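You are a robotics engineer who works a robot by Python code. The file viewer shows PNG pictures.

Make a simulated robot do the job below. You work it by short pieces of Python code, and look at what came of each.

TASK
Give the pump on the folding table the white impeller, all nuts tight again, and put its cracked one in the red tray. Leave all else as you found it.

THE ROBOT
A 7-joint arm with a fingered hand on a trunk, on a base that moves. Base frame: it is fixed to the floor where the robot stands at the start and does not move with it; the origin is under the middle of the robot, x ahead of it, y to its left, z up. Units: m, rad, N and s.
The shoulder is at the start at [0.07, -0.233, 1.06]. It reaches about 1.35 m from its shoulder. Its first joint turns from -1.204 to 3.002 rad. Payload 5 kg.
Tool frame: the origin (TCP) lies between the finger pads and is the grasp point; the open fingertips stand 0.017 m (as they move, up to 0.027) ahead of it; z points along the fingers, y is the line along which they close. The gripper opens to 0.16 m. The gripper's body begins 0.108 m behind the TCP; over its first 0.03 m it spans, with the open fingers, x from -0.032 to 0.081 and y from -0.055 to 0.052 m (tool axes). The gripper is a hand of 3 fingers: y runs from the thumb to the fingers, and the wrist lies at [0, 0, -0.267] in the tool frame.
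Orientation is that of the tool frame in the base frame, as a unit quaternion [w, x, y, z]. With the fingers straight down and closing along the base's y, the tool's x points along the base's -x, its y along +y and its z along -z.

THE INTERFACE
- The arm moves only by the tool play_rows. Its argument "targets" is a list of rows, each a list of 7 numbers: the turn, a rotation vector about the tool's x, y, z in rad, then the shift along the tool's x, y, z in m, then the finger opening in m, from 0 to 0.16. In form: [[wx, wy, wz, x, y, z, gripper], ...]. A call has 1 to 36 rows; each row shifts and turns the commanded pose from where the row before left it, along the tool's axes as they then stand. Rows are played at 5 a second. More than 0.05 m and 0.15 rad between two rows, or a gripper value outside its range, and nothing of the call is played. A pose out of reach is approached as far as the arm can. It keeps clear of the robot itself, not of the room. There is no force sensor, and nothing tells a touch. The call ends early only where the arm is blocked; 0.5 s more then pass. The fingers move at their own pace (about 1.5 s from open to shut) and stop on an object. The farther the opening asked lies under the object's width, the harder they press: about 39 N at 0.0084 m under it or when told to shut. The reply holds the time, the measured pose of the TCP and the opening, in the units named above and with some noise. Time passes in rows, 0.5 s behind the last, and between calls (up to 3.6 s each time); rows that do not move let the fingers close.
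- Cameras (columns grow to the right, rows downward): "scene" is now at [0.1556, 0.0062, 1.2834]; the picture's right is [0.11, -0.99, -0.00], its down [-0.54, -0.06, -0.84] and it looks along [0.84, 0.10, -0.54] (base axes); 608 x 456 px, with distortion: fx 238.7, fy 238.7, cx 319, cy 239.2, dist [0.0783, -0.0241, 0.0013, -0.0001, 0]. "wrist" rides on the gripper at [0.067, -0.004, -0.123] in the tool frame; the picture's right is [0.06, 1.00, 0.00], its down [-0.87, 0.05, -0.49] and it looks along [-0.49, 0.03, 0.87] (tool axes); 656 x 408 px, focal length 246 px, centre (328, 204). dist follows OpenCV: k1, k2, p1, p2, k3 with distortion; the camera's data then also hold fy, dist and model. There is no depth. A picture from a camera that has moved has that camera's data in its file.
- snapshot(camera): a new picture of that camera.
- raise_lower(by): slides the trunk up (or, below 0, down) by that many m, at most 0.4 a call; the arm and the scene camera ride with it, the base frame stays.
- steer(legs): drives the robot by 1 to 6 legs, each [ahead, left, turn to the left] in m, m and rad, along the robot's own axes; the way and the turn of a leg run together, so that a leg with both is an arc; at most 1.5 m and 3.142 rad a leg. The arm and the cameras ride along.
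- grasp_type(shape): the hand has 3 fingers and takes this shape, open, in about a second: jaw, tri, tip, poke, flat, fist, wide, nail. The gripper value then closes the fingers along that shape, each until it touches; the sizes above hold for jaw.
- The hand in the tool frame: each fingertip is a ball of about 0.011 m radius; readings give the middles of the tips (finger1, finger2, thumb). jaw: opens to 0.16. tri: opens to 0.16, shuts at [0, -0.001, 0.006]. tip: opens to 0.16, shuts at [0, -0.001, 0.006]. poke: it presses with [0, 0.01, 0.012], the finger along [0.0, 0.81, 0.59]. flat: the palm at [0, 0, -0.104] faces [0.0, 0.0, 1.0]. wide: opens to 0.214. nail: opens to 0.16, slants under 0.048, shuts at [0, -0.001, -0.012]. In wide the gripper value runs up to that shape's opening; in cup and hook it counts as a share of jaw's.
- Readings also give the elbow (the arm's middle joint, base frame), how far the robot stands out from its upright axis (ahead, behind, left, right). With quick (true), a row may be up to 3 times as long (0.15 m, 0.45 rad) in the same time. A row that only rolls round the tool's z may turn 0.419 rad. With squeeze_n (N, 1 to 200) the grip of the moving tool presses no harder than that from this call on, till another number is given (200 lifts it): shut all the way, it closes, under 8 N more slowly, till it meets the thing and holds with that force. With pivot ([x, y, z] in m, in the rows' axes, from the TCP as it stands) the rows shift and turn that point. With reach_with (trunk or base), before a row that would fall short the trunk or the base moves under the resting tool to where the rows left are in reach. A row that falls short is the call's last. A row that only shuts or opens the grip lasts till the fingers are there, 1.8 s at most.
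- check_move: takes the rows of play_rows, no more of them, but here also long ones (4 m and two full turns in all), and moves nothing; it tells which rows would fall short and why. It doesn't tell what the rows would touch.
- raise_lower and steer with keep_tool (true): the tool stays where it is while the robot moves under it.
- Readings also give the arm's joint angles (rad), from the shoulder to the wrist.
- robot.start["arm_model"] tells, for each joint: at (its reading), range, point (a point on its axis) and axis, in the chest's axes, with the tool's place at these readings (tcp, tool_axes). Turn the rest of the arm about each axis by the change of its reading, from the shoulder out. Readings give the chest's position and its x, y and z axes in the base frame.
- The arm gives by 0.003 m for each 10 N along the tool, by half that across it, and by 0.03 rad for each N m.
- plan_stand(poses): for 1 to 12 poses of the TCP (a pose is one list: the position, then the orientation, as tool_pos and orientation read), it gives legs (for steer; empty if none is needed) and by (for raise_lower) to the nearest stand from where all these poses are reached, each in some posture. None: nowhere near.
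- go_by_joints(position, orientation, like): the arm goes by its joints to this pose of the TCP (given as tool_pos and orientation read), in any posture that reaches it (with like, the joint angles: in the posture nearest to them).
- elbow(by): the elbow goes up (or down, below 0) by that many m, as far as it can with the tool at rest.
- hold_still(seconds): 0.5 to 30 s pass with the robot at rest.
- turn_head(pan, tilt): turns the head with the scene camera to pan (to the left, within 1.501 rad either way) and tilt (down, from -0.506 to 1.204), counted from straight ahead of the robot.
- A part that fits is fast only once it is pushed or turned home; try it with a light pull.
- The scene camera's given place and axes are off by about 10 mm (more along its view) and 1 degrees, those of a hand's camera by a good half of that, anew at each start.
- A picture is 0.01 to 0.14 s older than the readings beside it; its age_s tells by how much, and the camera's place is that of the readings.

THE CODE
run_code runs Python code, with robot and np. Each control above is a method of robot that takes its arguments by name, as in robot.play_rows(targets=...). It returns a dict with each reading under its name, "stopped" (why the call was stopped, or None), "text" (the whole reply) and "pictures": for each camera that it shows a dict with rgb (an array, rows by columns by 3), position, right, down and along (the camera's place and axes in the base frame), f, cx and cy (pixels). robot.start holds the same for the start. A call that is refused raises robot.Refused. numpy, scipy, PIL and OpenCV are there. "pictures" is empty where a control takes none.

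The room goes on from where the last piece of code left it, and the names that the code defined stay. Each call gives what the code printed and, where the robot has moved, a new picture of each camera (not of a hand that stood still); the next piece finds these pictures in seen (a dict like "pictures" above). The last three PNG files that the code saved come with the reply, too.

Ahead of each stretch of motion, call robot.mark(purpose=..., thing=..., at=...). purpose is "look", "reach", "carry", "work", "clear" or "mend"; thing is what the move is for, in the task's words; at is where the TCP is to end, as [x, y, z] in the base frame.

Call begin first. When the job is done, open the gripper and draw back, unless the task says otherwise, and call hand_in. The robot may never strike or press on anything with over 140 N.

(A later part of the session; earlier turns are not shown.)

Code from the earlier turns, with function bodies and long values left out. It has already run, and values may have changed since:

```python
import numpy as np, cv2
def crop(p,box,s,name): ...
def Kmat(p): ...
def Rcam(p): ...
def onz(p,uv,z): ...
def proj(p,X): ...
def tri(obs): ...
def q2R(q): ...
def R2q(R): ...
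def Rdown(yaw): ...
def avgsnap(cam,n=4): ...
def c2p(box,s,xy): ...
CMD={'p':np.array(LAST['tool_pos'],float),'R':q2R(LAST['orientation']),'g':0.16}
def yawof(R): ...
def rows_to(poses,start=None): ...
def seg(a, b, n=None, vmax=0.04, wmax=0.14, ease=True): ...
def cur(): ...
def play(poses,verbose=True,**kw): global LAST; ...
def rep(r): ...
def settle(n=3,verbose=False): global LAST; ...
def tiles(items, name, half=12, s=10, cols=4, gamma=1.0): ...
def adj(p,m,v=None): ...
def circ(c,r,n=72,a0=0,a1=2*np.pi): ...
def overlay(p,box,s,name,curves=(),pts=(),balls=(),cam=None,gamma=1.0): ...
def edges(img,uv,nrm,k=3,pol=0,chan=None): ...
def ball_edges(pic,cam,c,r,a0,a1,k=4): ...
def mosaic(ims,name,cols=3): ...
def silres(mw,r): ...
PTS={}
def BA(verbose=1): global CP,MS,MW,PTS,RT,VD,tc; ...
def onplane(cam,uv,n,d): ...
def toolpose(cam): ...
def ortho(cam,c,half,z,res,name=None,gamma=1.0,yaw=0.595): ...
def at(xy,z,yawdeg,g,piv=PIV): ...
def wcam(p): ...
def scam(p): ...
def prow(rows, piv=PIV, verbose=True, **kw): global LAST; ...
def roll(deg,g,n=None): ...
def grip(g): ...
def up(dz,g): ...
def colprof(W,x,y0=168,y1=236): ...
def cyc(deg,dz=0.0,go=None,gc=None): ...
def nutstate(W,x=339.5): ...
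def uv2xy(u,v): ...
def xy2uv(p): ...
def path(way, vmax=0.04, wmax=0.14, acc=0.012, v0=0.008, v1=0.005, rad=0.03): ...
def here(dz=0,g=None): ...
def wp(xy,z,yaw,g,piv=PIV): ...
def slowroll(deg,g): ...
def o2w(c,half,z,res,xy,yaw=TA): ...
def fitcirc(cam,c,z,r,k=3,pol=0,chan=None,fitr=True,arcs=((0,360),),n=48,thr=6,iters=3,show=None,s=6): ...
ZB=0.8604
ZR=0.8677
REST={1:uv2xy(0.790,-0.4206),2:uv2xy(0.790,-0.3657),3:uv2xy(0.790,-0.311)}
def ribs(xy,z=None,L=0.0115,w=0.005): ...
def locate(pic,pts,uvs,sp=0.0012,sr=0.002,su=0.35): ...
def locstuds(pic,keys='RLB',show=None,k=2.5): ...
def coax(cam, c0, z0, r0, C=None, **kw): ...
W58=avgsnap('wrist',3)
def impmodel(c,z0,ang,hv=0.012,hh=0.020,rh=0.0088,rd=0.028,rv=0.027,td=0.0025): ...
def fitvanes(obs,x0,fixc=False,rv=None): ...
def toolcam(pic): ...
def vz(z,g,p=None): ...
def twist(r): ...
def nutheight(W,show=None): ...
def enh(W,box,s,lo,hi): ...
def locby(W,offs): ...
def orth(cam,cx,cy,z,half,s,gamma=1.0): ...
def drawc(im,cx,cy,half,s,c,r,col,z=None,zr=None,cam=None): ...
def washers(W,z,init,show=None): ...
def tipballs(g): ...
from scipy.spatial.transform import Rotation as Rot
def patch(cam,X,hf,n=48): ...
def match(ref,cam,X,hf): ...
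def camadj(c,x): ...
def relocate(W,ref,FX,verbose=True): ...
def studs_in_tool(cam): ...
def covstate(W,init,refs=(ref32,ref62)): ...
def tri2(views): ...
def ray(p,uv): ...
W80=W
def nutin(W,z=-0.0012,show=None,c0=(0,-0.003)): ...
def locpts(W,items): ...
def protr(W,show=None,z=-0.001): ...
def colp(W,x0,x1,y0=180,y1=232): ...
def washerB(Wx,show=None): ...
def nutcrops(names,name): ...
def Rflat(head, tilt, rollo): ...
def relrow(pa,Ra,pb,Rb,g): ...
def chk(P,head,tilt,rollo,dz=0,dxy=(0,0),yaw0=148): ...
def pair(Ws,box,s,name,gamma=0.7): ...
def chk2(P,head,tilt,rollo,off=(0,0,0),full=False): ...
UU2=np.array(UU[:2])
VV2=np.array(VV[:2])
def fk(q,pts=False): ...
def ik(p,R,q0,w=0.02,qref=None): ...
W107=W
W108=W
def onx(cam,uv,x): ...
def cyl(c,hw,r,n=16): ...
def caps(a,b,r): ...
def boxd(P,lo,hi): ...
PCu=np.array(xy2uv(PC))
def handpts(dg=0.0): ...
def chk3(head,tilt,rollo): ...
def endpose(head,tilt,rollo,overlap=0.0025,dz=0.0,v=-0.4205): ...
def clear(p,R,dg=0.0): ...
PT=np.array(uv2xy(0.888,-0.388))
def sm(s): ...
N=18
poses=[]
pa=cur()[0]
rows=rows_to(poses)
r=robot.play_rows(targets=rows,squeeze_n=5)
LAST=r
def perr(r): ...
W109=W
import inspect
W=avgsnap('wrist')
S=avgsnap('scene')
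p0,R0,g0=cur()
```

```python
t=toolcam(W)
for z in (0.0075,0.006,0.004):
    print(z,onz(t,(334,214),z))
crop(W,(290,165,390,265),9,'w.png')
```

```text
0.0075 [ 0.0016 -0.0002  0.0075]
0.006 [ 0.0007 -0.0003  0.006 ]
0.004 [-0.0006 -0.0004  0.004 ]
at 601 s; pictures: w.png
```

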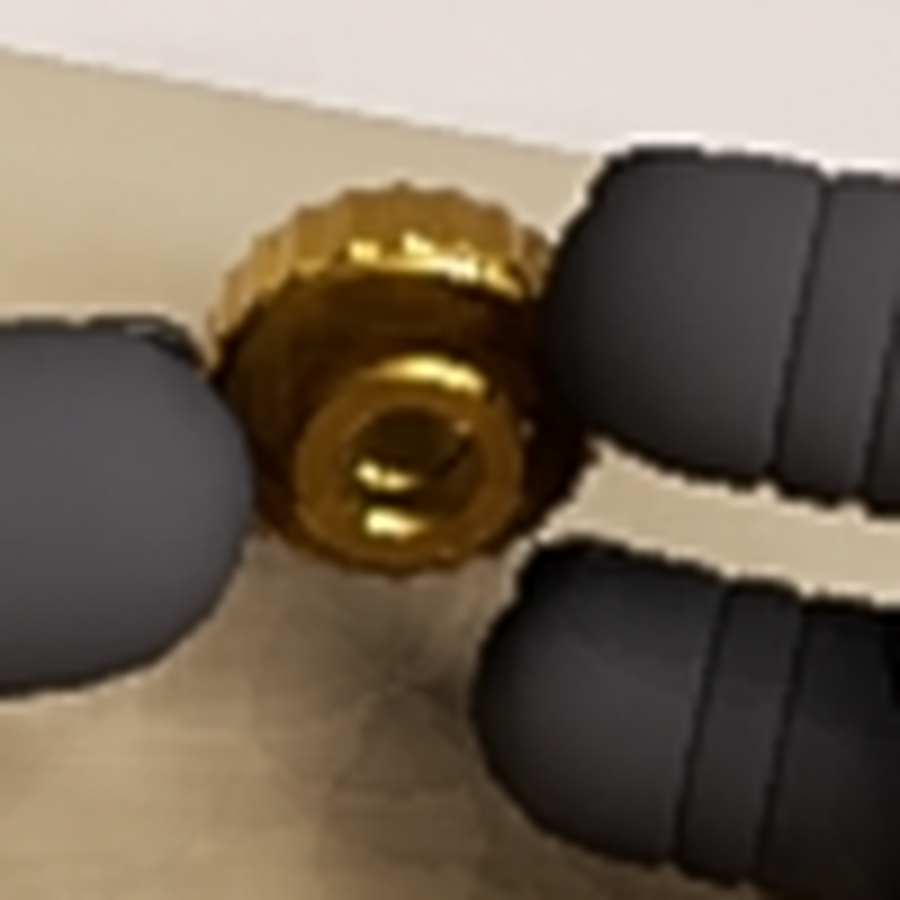

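```python
robot.mark(purpose='mend',thing='fallen brass cover nut',at=[0.953,0.1765,0.882])
p0,R0,g0=cur()
zs=[0.895,0.8915,0.888,0.885,0.8835,0.8825]
r=play([(np.array([p0[0],p0[1],z]),R0,0.0) for z in zs],squeeze_n=5)
print(perr(r));print(clear(np.array(r['tool_pos']),q2R(r['orientation'])))
W110=avgsnap('wrist');crop(W110,(228,130,448,300),5,'w.png')
```

```text
t 602.9 pos [0.9527, 0.1761, 0.8826] yaw -113.6 err mm [-0.2 -0.3  0.1] rot mrad [-2. -3. -6.] w 0.0148 q [2.08, 0.716, -2.196, 1.977, -0.489, -0.983, -2.395] tips [[0.015, 0.0182, -0.0117], [-0.0142, 0.0158, -0.0119], [-0.0001, -0.0221, -0.0129]]
(array([-0.2, -0.3,  0.1]), array([-2., -3., -6.]))
{'board': (1.7, 'f2tip'), 'pump': (34.0, 'wrist'), 'plate': (39.4, 'palm'), 'tray': (40.2, 'palm'), 'rests': (2.4, 'palm')}
at 603 s; pictures: scene, wrist, w.png
```

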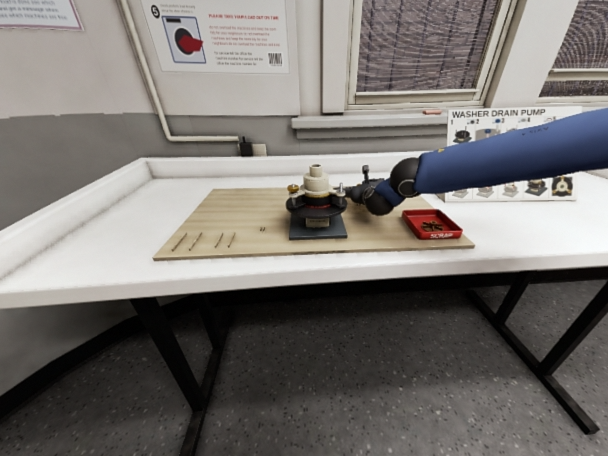

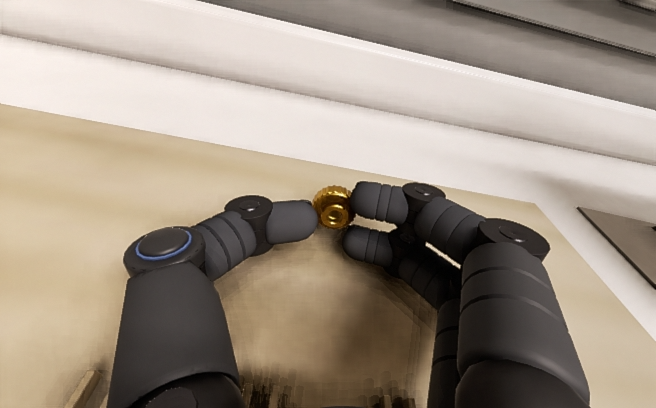

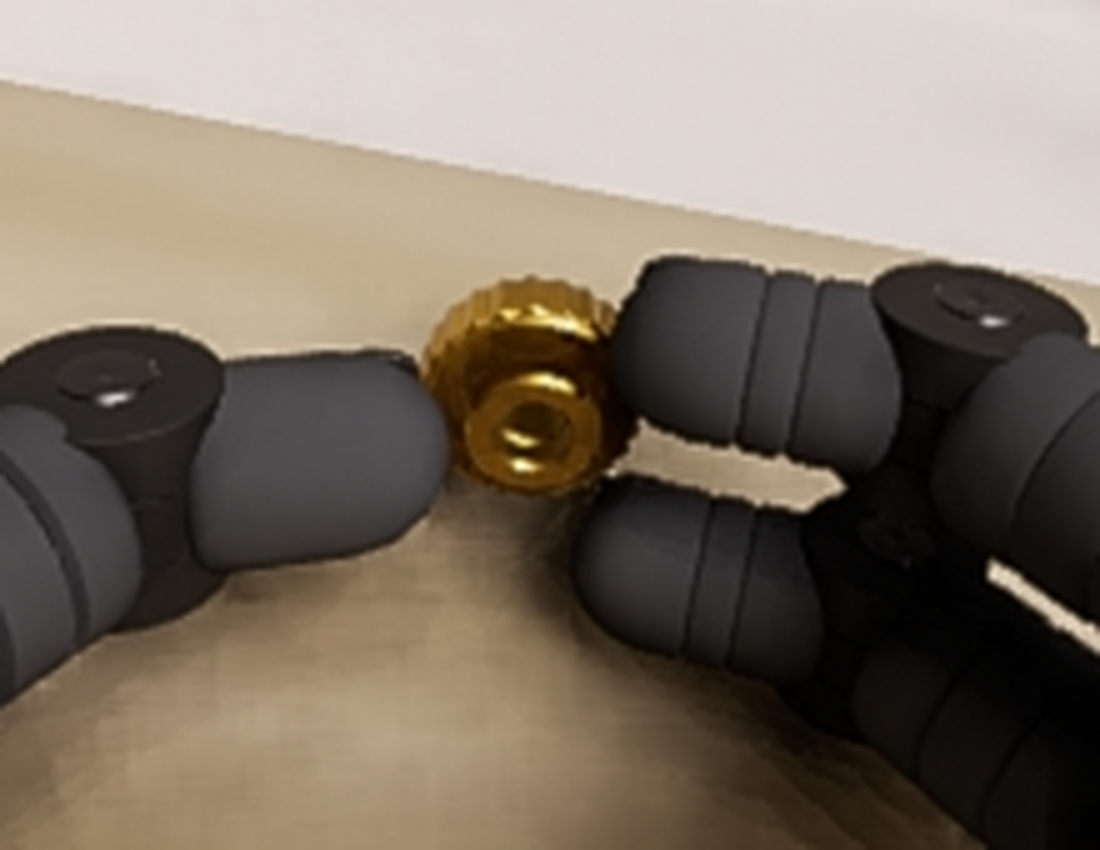

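```python
p0,R0,g0=cur()
r=play([(p0,R0,0.033)],squeeze_n=5)
print(perr(r))
W111=avgsnap('wrist');crop(W111,(228,130,448,300),5,'w.png')
```

```text
t 604.3 pos [0.9528, 0.176, 0.8826] yaw -114.0 err mm [-0.1 -0.4  0.1] rot mrad [ 1. -2. -7.] w 0.0303 q [2.08, 0.716, -2.196, 1.977, -0.49, -0.983, -2.395] tips [[0.0147, 0.0271, -0.0124], [-0.0148, 0.0272, -0.0115], [-0.0002, -0.0295, -0.013]]
(array([-0.1, -0.4,  0.1]), array([ 1., -2., -7.]))
at 604 s; pictures: scene, wrist, w.png
```

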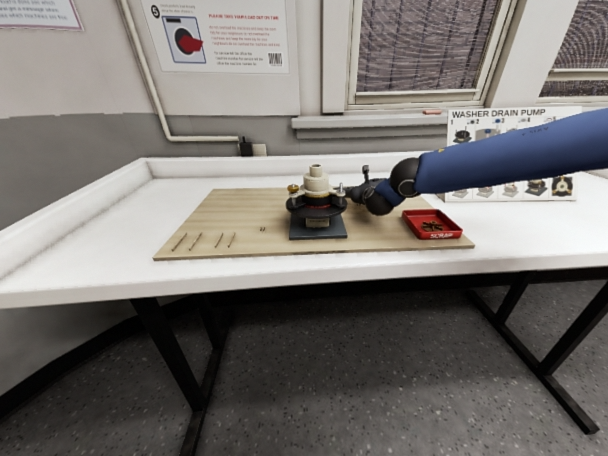

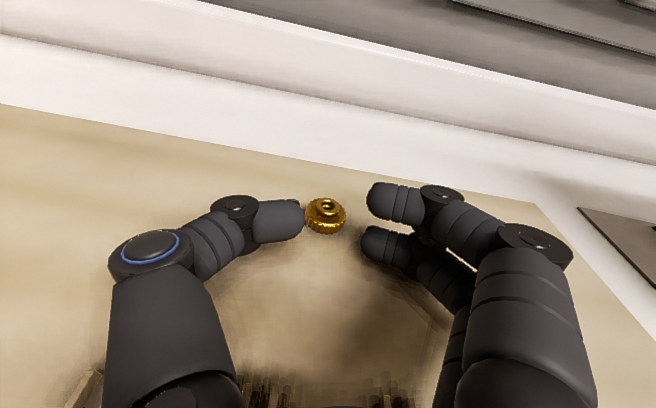

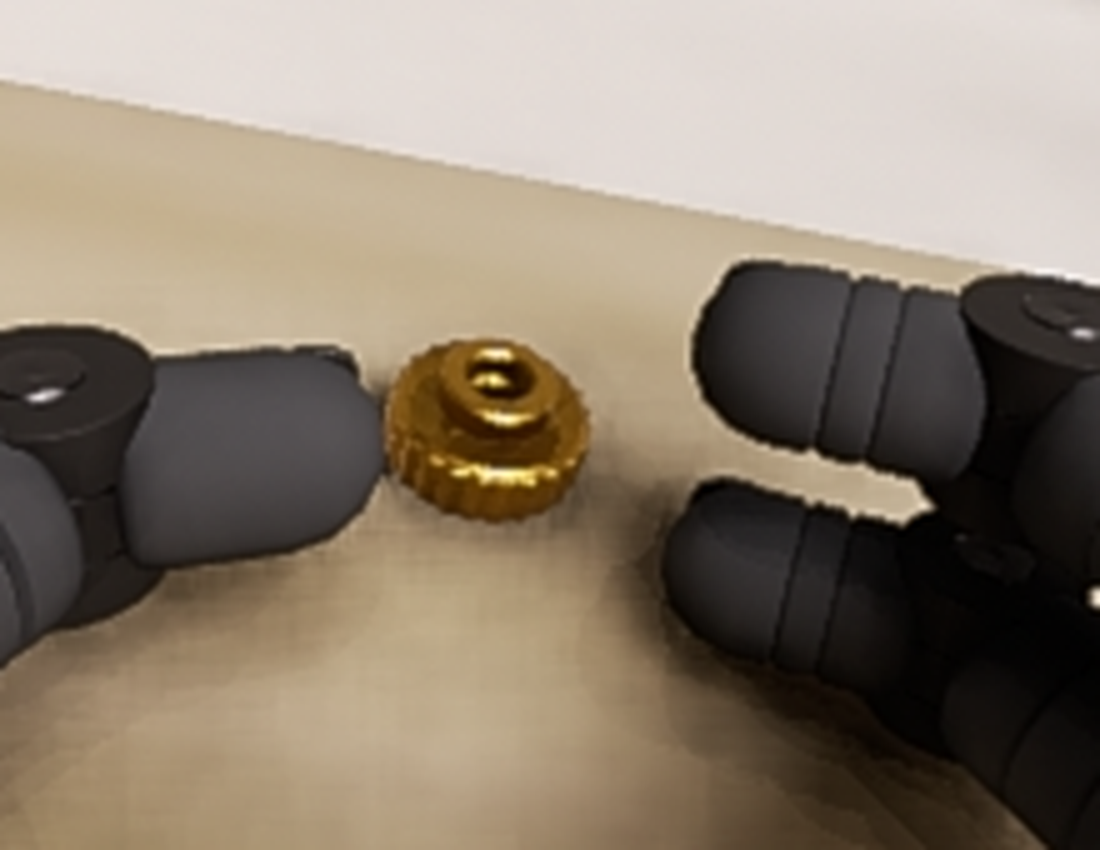

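```python
c=wcam(W111);sh=[]
g=onz(c,(326.5,205),ZB+0.014);print(g,xy2uv(g))
b=fitcirc(c,g,ZB+0.014,0.0082,k=2,show=sh);print(b,xy2uv(b[0]))
b2=fitcirc(c,g,ZB+0.0085,0.014,k=2,show=sh);print(b2,xy2uv(b2[0]))
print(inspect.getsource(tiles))
print(REST,[xy2uv(x) for x in REST])
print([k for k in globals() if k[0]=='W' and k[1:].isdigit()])
for k in ['W%d'%i for i in range(90,112)]:
    if k in globals():
        tp,Rt=toolpose(wcam(globals()[k]));print(k,np.round(xy2uv(tp),3),round(tp[2],3),np.round(Rt[:,2],2),round(np.degrees(yawof(Rt))))
tiles(sh,'w.png')
```

```text
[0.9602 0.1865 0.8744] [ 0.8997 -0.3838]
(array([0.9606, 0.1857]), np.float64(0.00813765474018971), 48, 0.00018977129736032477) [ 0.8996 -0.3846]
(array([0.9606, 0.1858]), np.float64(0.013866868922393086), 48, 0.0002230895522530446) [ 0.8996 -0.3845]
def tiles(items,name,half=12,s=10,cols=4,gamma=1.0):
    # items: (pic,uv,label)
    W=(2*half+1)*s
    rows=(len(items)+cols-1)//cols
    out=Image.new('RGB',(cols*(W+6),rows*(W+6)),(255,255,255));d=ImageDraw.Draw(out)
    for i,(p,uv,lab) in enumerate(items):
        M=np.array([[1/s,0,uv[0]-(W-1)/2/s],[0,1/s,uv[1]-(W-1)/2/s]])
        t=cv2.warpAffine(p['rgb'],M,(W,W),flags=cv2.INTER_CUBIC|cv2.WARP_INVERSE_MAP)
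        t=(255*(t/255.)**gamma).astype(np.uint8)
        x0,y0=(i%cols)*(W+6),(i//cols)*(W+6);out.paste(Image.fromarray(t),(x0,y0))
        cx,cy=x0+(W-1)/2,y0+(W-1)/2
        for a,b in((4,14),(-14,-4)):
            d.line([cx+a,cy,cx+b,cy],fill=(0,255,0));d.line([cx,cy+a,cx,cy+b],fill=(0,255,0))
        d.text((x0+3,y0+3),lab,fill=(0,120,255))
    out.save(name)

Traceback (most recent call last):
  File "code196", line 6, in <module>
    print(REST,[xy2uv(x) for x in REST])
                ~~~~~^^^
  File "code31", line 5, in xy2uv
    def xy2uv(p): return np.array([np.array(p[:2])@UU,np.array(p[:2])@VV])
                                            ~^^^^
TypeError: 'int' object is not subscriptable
at 604 s; pictures: none, as the robot has not moved
```

```python
NUT=np.array([0.9606,0.1857])
print(REST)
for k in ['W%d'%i for i in range(0,112)]:
    if k in globals():
        try:
            tp,Rt=toolpose(wcam(globals()[k]));u=xy2uv(tp)
            if u[0]>0.72 and u[1]<-0.28: print(k,np.round(u,3),round(tp[2],3),np.round(Rt[:,2],2),round(np.degrees(yawof(Rt))))
        except Exception as e: pass
```

```text
{1: array([0.8895, 0.0951]), 2: array([0.8588, 0.1406]), 3: array([0.8281, 0.1859])}
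W20 [ 0.793 -0.365] 0.896 [ 0.01 -0.   -1.  ] 124
W21 [ 0.795 -0.365] 0.883 [ 0.01 -0.   -1.  ] 124
W22 [ 0.793 -0.367] 0.882 [ 0.01  0.   -1.  ] 124
W27 [ 0.793 -0.31 ] 0.896 [ 0. -0. -1.] 150
W28 [ 0.796 -0.31 ] 0.885 [ 0.  0. -1.] 150
W29 [ 0.795 -0.31 ] 0.882 [ 0.  0. -1.] 150
W58 [ 0.792 -0.42 ] 0.902 [ 0. -0. -1.] 124
W59 [ 0.792 -0.419] 0.89 [ 0. -0. -1.] 124
W80 [ 0.795 -0.366] 0.906 [-0.  0. -1.] 140
W81 [ 0.794 -0.365] 0.894 [ 0. -0. -1.] 140
W93 [ 0.792 -0.309] 0.906 [ 0.01 -0.   -1.  ] -150
W94 [ 0.789 -0.307] 0.898 [ 0.01 -0.   -1.  ] -150
W107 [ 0.774 -0.377] 0.894 [ 0. -0. -1.] -131
W108 [ 0.774 -0.373] 0.893 [ 0. -0. -1.] -131
W109 [ 0.887 -0.387] 0.896 [ 0.81  0.54 -0.22] -114
W110 [ 0.888 -0.387] 0.882 [ 0.81  0.54 -0.22] -114
W111 [ 0.888 -0.387] 0.882 [ 0.81  0.54 -0.22] -114
at 604 s; pictures: none, as the robot has not moved
```

```python
crop(W107,(0,0,656,408),2,'a.png');crop(W58,(0,0,656,408),2,'b.png');crop(W80,(0,0,656,408),2,'c.png')
```

```text
at 604 s; pictures: a.png, b.png, c.png
```

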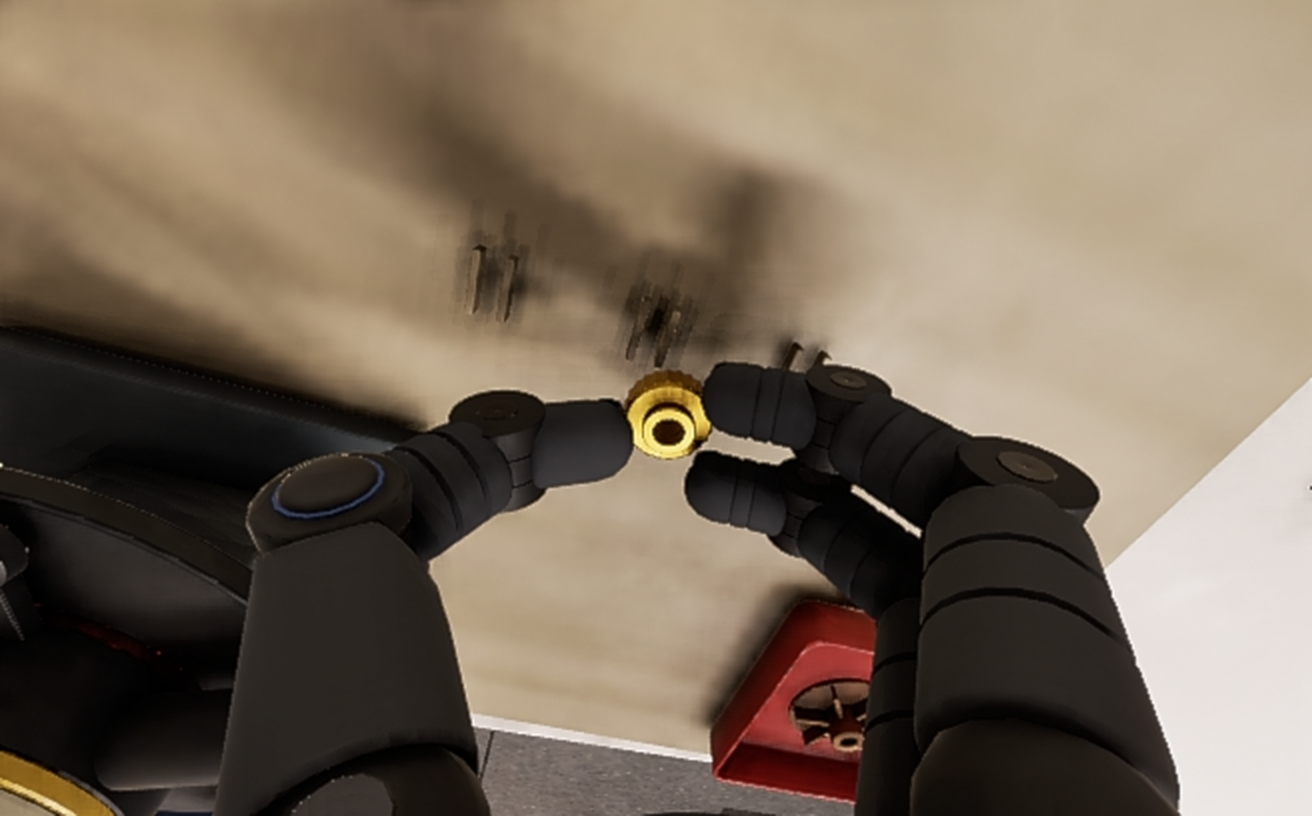

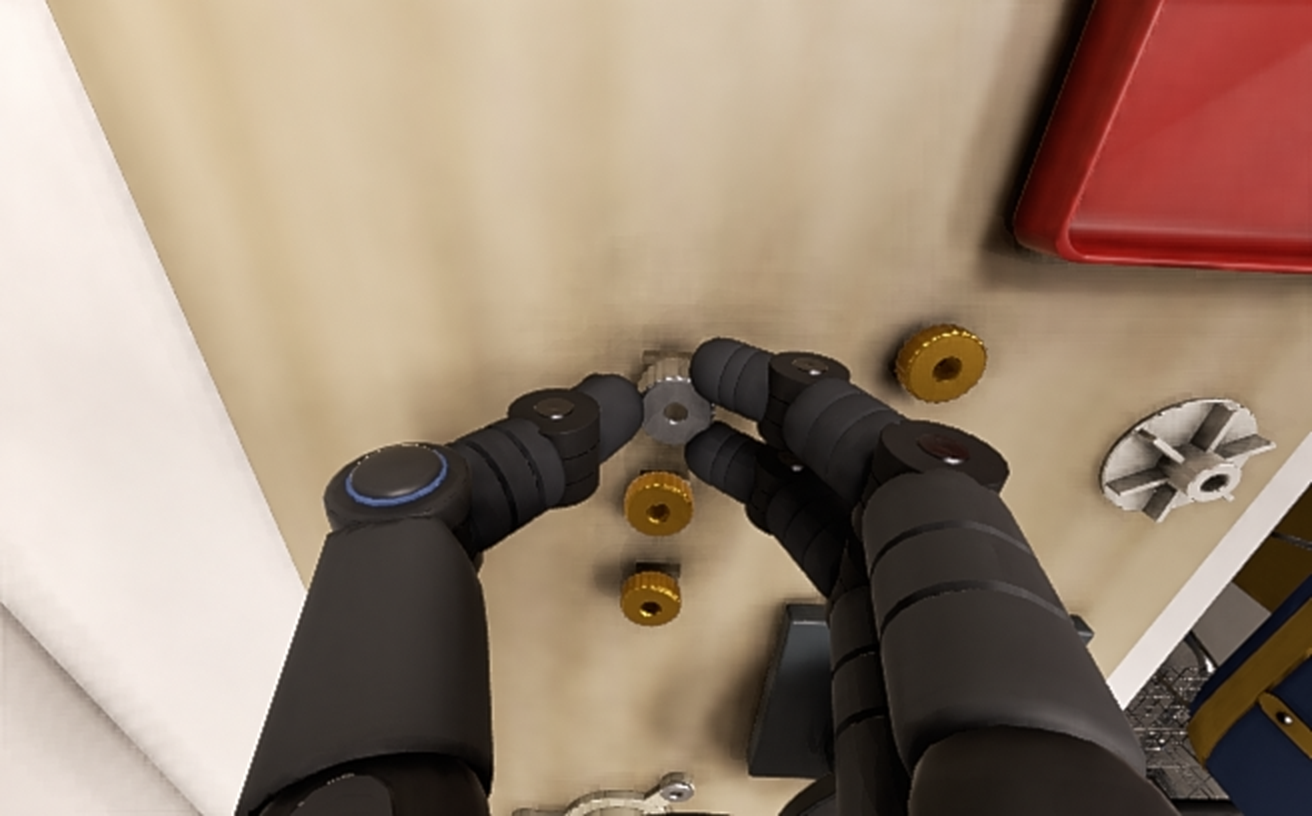

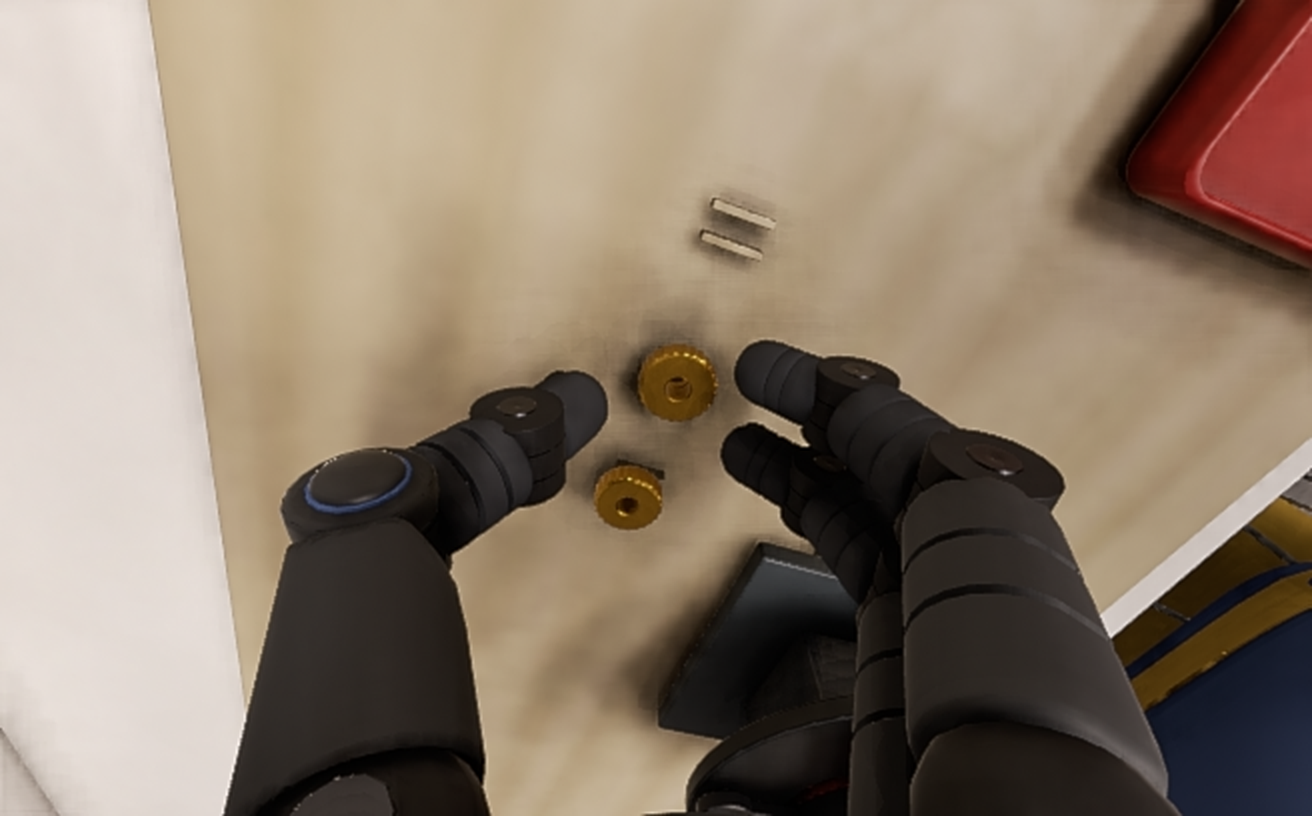

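```python
crop(W80,(340,90,400,140),14,'a.png')
c=wcam(W80)
for uv in [(357.5,99.5),(356,104),(387.3,109.5),(386,114),(352,116),(350.5,120),(381,125.5),(379.7,129.5)]:
    print(uv,np.round(xy2uv(onz(c,uv,ZR)),4))
c=wcam(W107)
for uv in [(238,125),(241,125),(236,157),(238.5,157),(256,130),(259,130),(251,161),(253.5,161)]:
    print(uv,np.round(xy2uv(onz(c,uv,ZR)),4))
crop(W107,(225,110,365,190),8,'b.png')
```

```text
(357.5, 99.5) [ 0.8006 -0.4261]
(356, 104) [ 0.8005 -0.4233]
(387.3, 109.5) [ 0.7802 -0.4269]
(386, 114) [ 0.7797 -0.4242]
(352, 116) [ 0.8002 -0.4157]
(350.5, 120) [ 0.8001 -0.413 ]
(381, 125.5) [ 0.7797 -0.4164]
(379.7, 129.5) [ 0.7794 -0.4138]
(238, 125) [ 0.7992 -0.3066]
(241, 125) [ 0.7998 -0.3083]
(236, 157) [ 0.7781 -0.3082]
(238.5, 157) [ 0.7786 -0.3098]
(256, 130) [ 0.7997 -0.3177]
(259, 130) [ 0.8003 -0.3195]
(251, 161) [ 0.7784 -0.3181]
(253.5, 161) [ 0.779  -0.3197]
at 604 s; pictures: a.png, b.png
```

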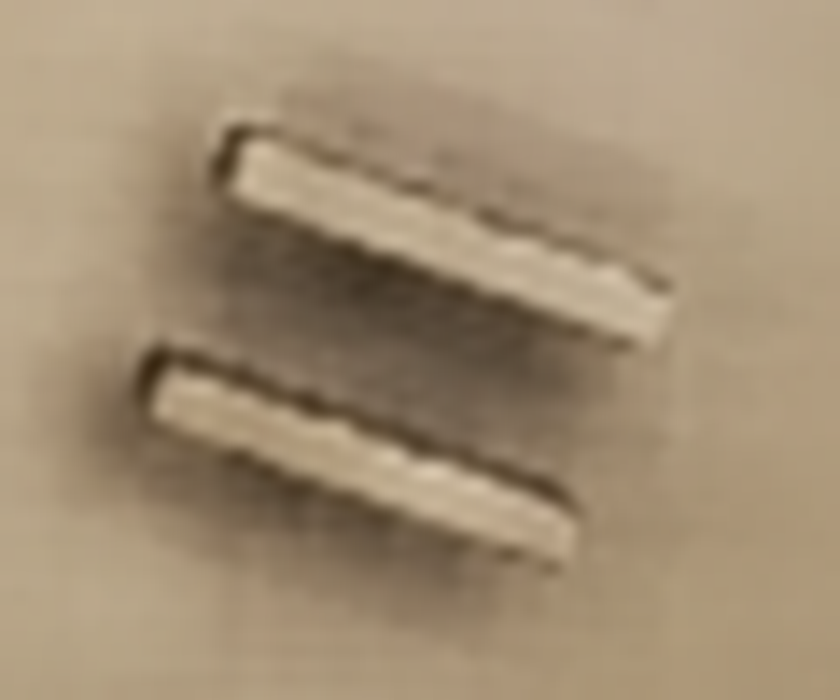

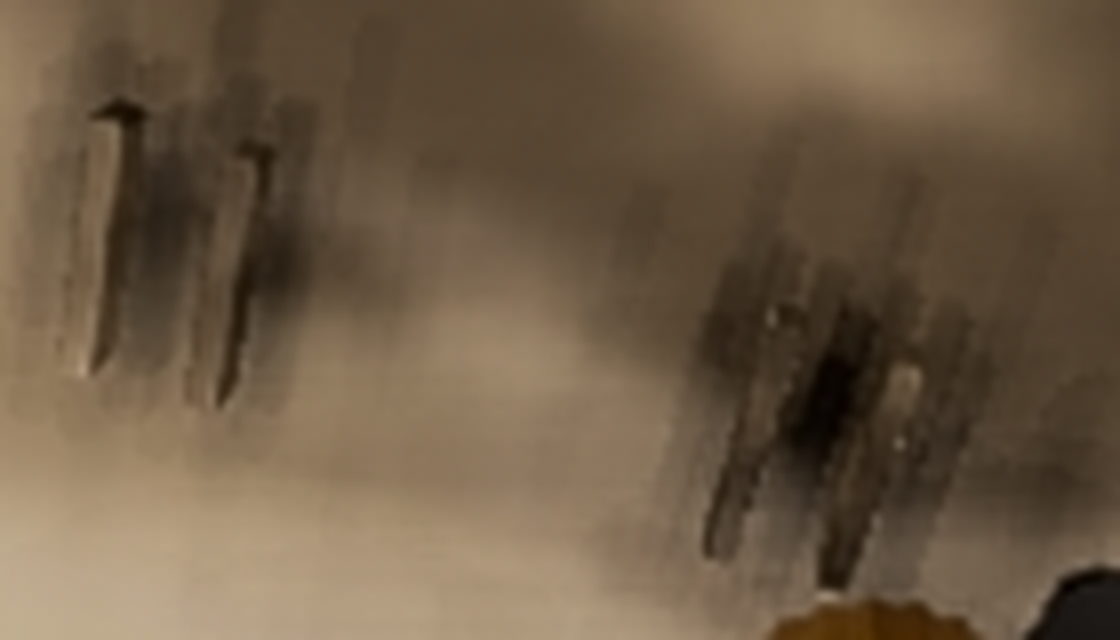

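```python
RV=(-0.42,-0.3655,-0.311)
def clear2(p,R,dg=0.0):
    out={}
    for k,X in handpts_c(dg).items():
        Y=p+X@R.T; U=np.c_[Y[:,:2]@UU2,Y[:,:2]@VV2,Y[:,2]]
        rad=np.linalg.norm(U[:,:2]-PCu,axis=1)
        d={'board':(U[:,2]-ZB).min(),'pump':np.hypot(np.maximum(0,rad-0.083),np.maximum(0,np.maximum(0.915-U[:,2],U[:,2]-1.0))).min(),'plate':boxd(U,(0.573,-0.298,0.8),(0.724,-0.147,0.8746)),'tray':boxd(U,(0.54,-0.60,0.8),(0.688,-0.467,0.886)),'rests':min(boxd(U,(0.7795,v-0.0066,0.8),(0.8005,v+0.0066,ZR)) for v in RV)}
        for o,v in d.items():
            if o not in out or v<out[o][0]: out[o]=(v,k)
    return {o:(float(round(v*1000,1)),k) for o,(v,k) in out.items()}
import functools
@functools.lru_cache(None)
def handpts_c(dg): return handpts(dg)
def steppose(v,dh,tilt,rl,ov,nc=(-0.002,0,0.005)):
    R=Rflat(34+dh,tilt,rl); z=R[:,2]; dn=np.array([0,0,-1.])-z*(-z[2]); dn/=np.linalg.norm(dn)
    low=R@np.array(nc)+0.014*dn
    return np.r_[uv2xy(0.7797+ov,v)[:2],ZR-0.0005]-low,R
res=[]
for v in RV[:2]:
  for ov in (0.003,0.017):
    best=[]
    for dh in range(-24,25,3):
      for tilt in (77,80):
        for rl in (-8,-4,0,4):
            p,R=steppose(v,dh,tilt,rl,ov)
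            a=clear2(p,R,0.0);b=clear2(p,R,0.008)
            m=min(min(a[k][0],b[k][0])*(2.5 if k=='board' else 1.5 if k=='rests' else 1) for k in a)
            best.append((m,dh,tilt,rl,{k:min(a[k],b[k]) for k in a}))
    best.sort(key=lambda x:-x[0]);print(v,ov)
    for x in best[:4]: print('  ',x)
```

```text
-0.42 0.003
   (0.1, -12, 77, -8, {'board': (2.9, 'f2tip'), 'pump': (23.7, 'palm'), 'plate': (26.5, 'tknuckle'), 'tray': (0.1, 'fprox'), 'rests': (4.5, 'tjoint')})
   (0.0, -24, 77, -8, {'board': (2.9, 'f2tip'), 'pump': (0.0, 'palm'), 'plate': (9.4, 'palm'), 'tray': (0.0, 'f2knuckle'), 'rests': (0.0, 'tjoint')})
   (0.0, -24, 77, -4, {'board': (0.9, 'f2joint'), 'pump': (0.0, 'palm'), 'plate': (11.6, 'palm'), 'tray': (0.0, 'f2knuckle'), 'rests': (0.3, 'tjoint')})
   (0.0, -24, 80, -8, {'board': (1.7, 'palm'), 'pump': (0.0, 'palm'), 'plate': (5.4, 'palm'), 'tray': (0.0, 'f2knuckle'), 'rests': (0.0, 'tjoint')})
-0.42 0.017
   (0.0, -24, 77, -8, {'board': (2.9, 'f2tip'), 'pump': (0.0, 'wrist'), 'plate': (9.4, 'palm'), 'tray': (10.5, 'f2knuckle'), 'rests': (0.0, 'f2tip')})
   (0.0, -24, 77, -4, {'board': (0.9, 'f2joint'), 'pump': (0.0, 'palm'), 'plate': (11.6, 'palm'), 'tray': (10.6, 'f2knuckle'), 'rests': (0.0, 'f2tip')})
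   (0.0, -24, 80, -8, {'board': (1.7, 'palm'), 'pump': (0.0, 'palm'), 'plate': (5.4, 'palm'), 'tray': (10.1, 'f2knuckle'), 'rests': (0.0, 'f2tip')})
   (-0.0, -24, 80, -4, {'board': (-0.0, 'f2joint'), 'pump': (0.0, 'wrist'), 'plate': (3.8, 'palm'), 'tray': (10.4, 'f2knuckle'), 'rests': (0.0, 'f2tip')})
-0.3655 0.003
   (0.0, -24, 77, -8, {'board': (2.9, 'f2tip'), 'pump': (0.0, 'tprox'), 'plate': (0.0, 'palm'), 'tray': (49.1, 'f2knuckle'), 'rests': (0.0, 'tjoint')})
   (0.0, -24, 77, -4, {'board': (0.9, 'f2joint'), 'pump': (0.0, 'tprox'), 'plate': (0.0, 'palm'), 'tray': (49.4, 'fprox'), 'rests': (0.3, 'tjoint')})
   (0.0, -24, 80, -8, {'board': (1.7, 'palm'), 'pump': (0.0, 'palm'), 'plate': (0.0, 'palm'), 'tray': (49.2, 'f2knuckle'), 'rests': (0.0, 'tjoint')})
   (-0.0, -24, 80, -4, {'board': (-0.0, 'f2joint'), 'pump': (0.0, 'tprox'), 'plate': (0.0, 'palm'), 'tray': (49.7, 'fprox'), 'rests': (0.0, 'tjoint')})
-0.3655 0.017
   (0.0, -24, 77, -8, {'board': (2.9, 'f2tip'), 'pump': (0.0, 'tprox'), 'plate': (0.0, 'palm'), 'tray': (52.4, 'f2knuckle'), 'rests': (0.0, 'f2tip')})
   (0.0, -24, 77, -4, {'board': (0.9, 'f2joint'), 'pump': (0.0, 'tprox'), 'plate': (0.0, 'palm'), 'tray': (53.4, 'fprox'), 'rests': (0.0, 'f2tip')})
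   (0.0, -24, 80, -8, {'board': (1.7, 'palm'), 'pump': (0.0, 'palm'), 'plate': (0.0, 'palm'), 'tray': (52.4, 'f2knuckle'), 'rests': (0.0, 'f2tip')})
   (-0.0, -24, 80, -4, {'board': (-0.0, 'f2joint'), 'pump': (0.0, 'palm'), 'plate': (0.0, 'palm'), 'tray': (53.4, 'fprox'), 'rests': (0.0, 'f2tip')})
at 604 s; pictures: none, as the robot has not moved
```

```python
p0,R0,g0=cur()
TILT0=-6
Rp=Rflat(34,TILT0,0)
NC=np.array([-0.0065,0.0,0.0011])   # where the nut's axis should meet the nails' level
pg=np.r_[NUT,ZB+0.005]-Rp@NC
ph=pg+[0,0,0.026]
print(pg,xy2uv(pg))
poses=[];n=15
poses.append((p0+[0,0,0.005],R0,0.036))
for i in range(1,n+1):
    s=i/n; e=0.35*sm(s)+0.65*s
    R=Rflat(34,77+(TILT0-77)*e,-8*(1-sm(s)))
    p=p0+(ph-p0)*sm(s); p[2]=p0[2]+0.005+(ph[2]-p0[2]-0.005)*s+0.018*np.sin(np.pi*s**0.6)
    poses.append((p,R,0.036+0.004*s))
for p,R,g in poses[::2]: print(np.round(p,4),clear2(p,R,0.012))
rows=rows_to(poses);print(max(np.linalg.norm(r[:3]) for r in rows))
print(robot.check_move(targets=rows)['text'])
```

```text
[0.9661 0.1894 0.8658] [ 0.9062 -0.3846]
[0.9529 0.1764 0.8875] {'board': (7.0, 'tjoint'), 'pump': (35.6, 'wrist'), 'plate': (41.0, 'palm'), 'tray': (41.6, 'palm'), 'rests': (7.6, 'palm')}
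[0.9535 0.177  0.9026] {'board': (24.0, 'f2nail'), 'pump': (35.8, 'wrist'), 'plate': (61.2, 'palm'), 'tray': (69.1, 'palm'), 'rests': (35.7, 'tknuckle')}
[0.9552 0.1787 0.9065] {'board': (29.0, 'f2nail'), 'pump': (47.6, 'wrist'), 'plate': (86.7, 'palm'), 'tray': (102.6, 'palm'), 'rests': (53.5, 'tknuckle')}
[0.9575 0.181  0.9067] {'board': (31.3, 'f2nail'), 'pump': (68.6, 'palm'), 'plate': (111.5, 'palm'), 'tray': (134.4, 'palm'), 'rests': (68.8, 'tknuckle')}
[0.9601 0.1835 0.9048] {'board': (32.5, 'f2nail'), 'pump': (92.1, 'palm'), 'plate': (136.8, 'palm'), 'tray': (160.4, 'palm'), 'rests': (76.5, 'f2joint')}
[0.9626 0.186  0.9017] {'board': (33.2, 'f2nail'), 'pump': (123.7, 'palm'), 'plate': (156.0, 'tknuckle'), 'tray': (177.9, 'f2knuckle'), 'rests': (80.8, 'f2joint')}
[0.9647 0.188  0.8979] {'board': (33.5, 'f2nail'), 'pump': (150.8, 'palm'), 'plate': (167.7, 'tjoint'), 'tray': (187.5, 'f2knuckle'), 'rests': (84.0, 'f2joint')}
[0.9659 0.1892 0.8938] {'board': (32.7, 'f2nail'), 'pump': (169.5, 'tknuckle'), 'plate': (172.2, 'tjoint'), 'tray': (192.4, 'f2joint'), 'rests': (86.8, 'f2joint')}
0.11425329295725631
would fall short: row 16 (row 16: joint 3, 5 at its end (1 is at the shoulder); short by 0.001 m and 0.052 rad; the last pose is in reach with the trunk moved by 0.1 m; with reach_with the robot looks for a place from which the rows are in reach)
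fingertips at the last pose, as now bent (base frame): [[0.993, 0.177, 0.902], [0.968, 0.16, 0.904], [0.95, 0.215, 0.904]]
at 604 s; pictures: scene, wrist
```

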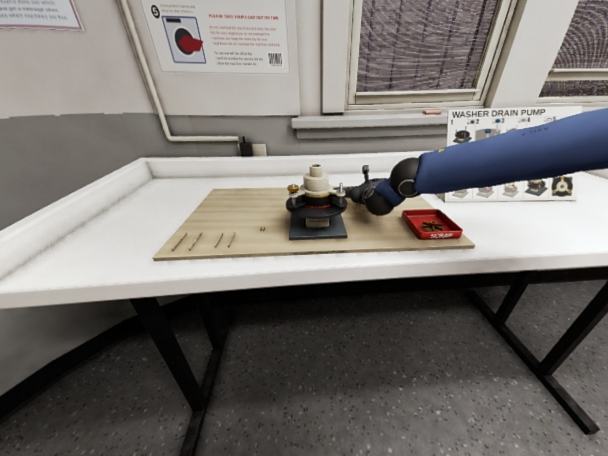

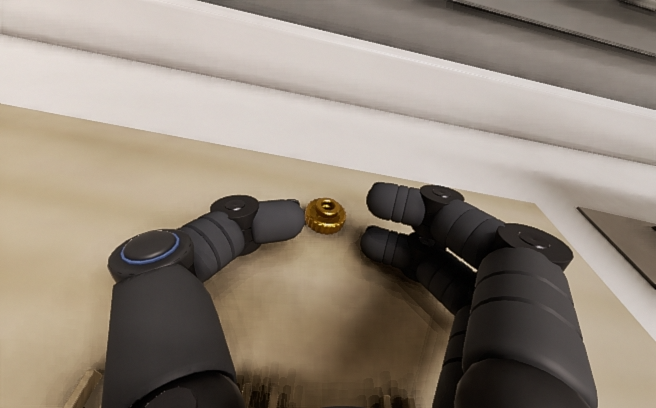

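```python
def swing(pa,Ra,pb,Rb,n,ga,gb,lift=0.018,first=0.005):
    from scipy.spatial.transform import Slerp
    sl=Slerp([0,1],Rot.from_matrix([Ra,Rb]))
    poses=[(pa+[0,0,first],Ra,ga)]
    for i in range(1,n+1):
        s=i/n; e=0.35*sm(s)+0.65*s
        p=pa+(pb-pa)*sm(s); p[2]=pa[2]+first+(pb[2]-pa[2]-first)*s+lift*np.sin(np.pi*s**0.6)
        poses.append((p,sl(e).as_matrix(),ga+(gb-ga)*s))
    return poses
for head in (34,19,4,-11,-26,-56,49,64):
    Rp=Rflat(head,TILT0,0); pg=np.r_[NUT,ZB+0.005]-Rp@NC; ph=pg+[0,0,0.026]
    poses=swing(p0,R0,ph,Rp,17,0.036,0.04)+[(pg,Rp,0.04)]
    t=robot.check_move(targets=rows_to(poses))['text']
    print(head,t.split('\n')[0][:200])
print(robot.start['arm_model'])
```

```text
34 would fall short: row 18 (row 18: joint 3, 5 at its end (1 is at the shoulder); short by 0.001 m and 0.052 rad; the last pose is in reach with the trunk moved by 0.05 m; with reach_with the robot look
19 every row is in reach
4 every row is in reach
-11 every row is in reach
-26 every row is in reach
-56 every row is in reach
49 would fall short: row 18 (row 18: joint 3, 5 at its end (1 is at the shoulder); short by 0.001 m and 0.052 rad; the last pose is in reach with the trunk moved by 0.05 m; with reach_with the robot look
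64 would fall short: row 18 (row 18: joint 3, 7 at its end (1 is at the shoulder); short by 0.002 m and 0.052 rad; the last pose is in reach with the trunk moved by 0.05 m; with reach_with the robot look
{'at': [2.61276, 0.75171, -2.19004, 1.9895, -1.46067, 0.70703, 1.04126], 'range': [[-1.15192, 2.96706], [-0.40143, 2.56563], [-2.56563, 2.56563], [0.03491, 2.51327], [-1.46608, 1.46608], [-2.00713, 2.00713], [-3.00197, 3.00197]], 'point': [[0.0665, -0.1408, 0.0014], [0.0665, -0.2287, 0.0017], [0.1282, -0.3433, 0.1087], [0.3017, -0.5882, 0.3654], [0.5658, -0.2544, 0.3532], [0.619, -0.2859, 0.2821], [0.6193, -0.2863, 0.2271]], 'axis': [[0.0, -1.0, 0.0043], [0.8651, -0.0021, -0.5016], [0.3664, -0.6802, 0.6349], [-0.5057, 0.4272, 0.7495], [0.6523, -0.3792, 0.6562], [0.5056, 0.8628, -0.004], [0.0055, -0.0079, -1.0]], 'slides': [False, False, False, False, False, False, False], 'tcp': [0.6204, -0.288, 0.0154], 'tool_axes': [[-1.0, 0.0004, -0.0055], [0.0005, 1.0, -0.0079], [0.0055, -0.0079, -1.0]]}
at 604 s; pictures: scene, wrist
```

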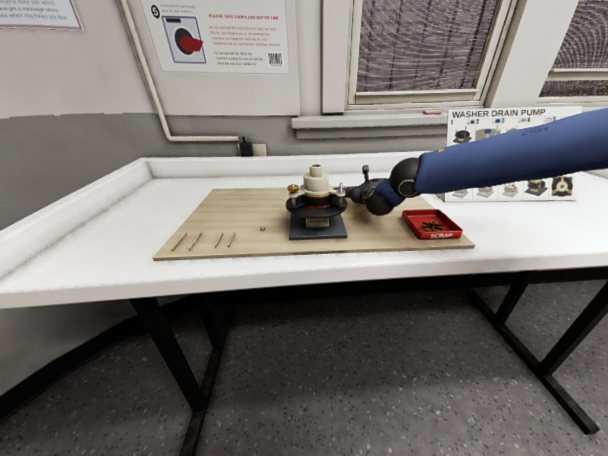

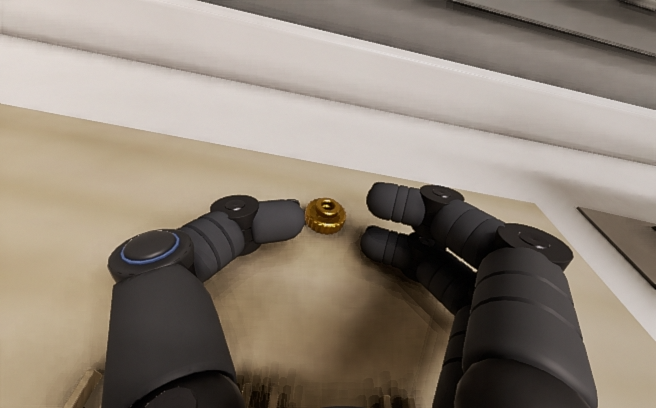

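```python
HEAD=-11
Rp=Rflat(HEAD,TILT0,0); pg=np.r_[NUT,ZB+0.005]-Rp@NC; ph=pg+[0,0,0.024]
poses=swing(p0,R0,ph,Rp,16,0.036,0.04,lift=0.022,first=0.006)
cl=[clear2(p,R,0.012) for p,R,g in poses]
print({k:min(c[k] for c in cl[1:]) for k in cl[0]},cl[1],cl[2])
rows=rows_to(poses);print(max(np.linalg.norm(r[:3]) for r in rows))
ck=robot.check_move(targets=rows)['text'];print(ck)
if ck.startswith('every') and min(min(v[0] for v in c.values()) for c in cl)>5:
    robot.mark(purpose='mend',thing='fallen brass cover nut',at=[float(x) for x in pg])
    r=play(poses);print(perr(r))
    W112=avgsnap('wrist');crop(W112,(228,110,448,280),5,'w.png')
    c=wcam(W112);sh=[]
    print(fitcirc(c,NUT,ZB+0.014,0.0082,k=3,show=sh),fitcirc(c,NUT,ZB+0.0085,0.014,k=3,show=sh),toolpose(c)[0])
    mosaic(sh,'a.png')
```

```text
{'board': (21.4, 'f2nail'), 'pump': (19.2, 'wrist'), 'plate': (48.1, 'palm'), 'tray': (55.4, 'palm'), 'rests': (28.2, 'palm')} {'board': (21.4, 'f2nail'), 'pump': (29.4, 'wrist'), 'plate': (48.1, 'palm'), 'tray': (55.4, 'palm'), 'rests': (28.2, 'palm')} {'board': (26.1, 'f2nail'), 'pump': (23.0, 'wrist'), 'plate': (59.1, 'palm'), 'tray': (69.2, 'palm'), 'rests': (41.6, 'palm')}
0.12287838570389578
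every row is in reach
fingertips at the last pose, as now bent (base frame): [[0.977, 0.155, 0.9], [0.947, 0.161, 0.902], [0.973, 0.213, 0.903]]
t 608.2 pos [0.9676, 0.1859, 0.8933] yaw 169.0 err mm [0.5 1.5 3.5] rot mrad [ 3. -9. -1.] w 0.0385 q [2.084, 0.091, -2.519, 0.719, -1.466, 1.079, -1.943] tips [[0.0153, 0.0292, -0.011], [-0.0144, 0.0307, -0.0112], [-0.0006, -0.0312, -0.0131]]
(array([0.5, 1.5, 3.5]), array([ 3., -9., -1.]))
(array([0.96  , 0.1848]), np.float64(0.006377269194382483), 41, 0.0002890505678542392) (array([0.9578, 0.1848]), np.float64(0.013770014892881351), 48, 0.00019737661218098123) [0.968  0.1853 0.8913]
at 608 s; pictures: scene, wrist, w.png, a.png
```

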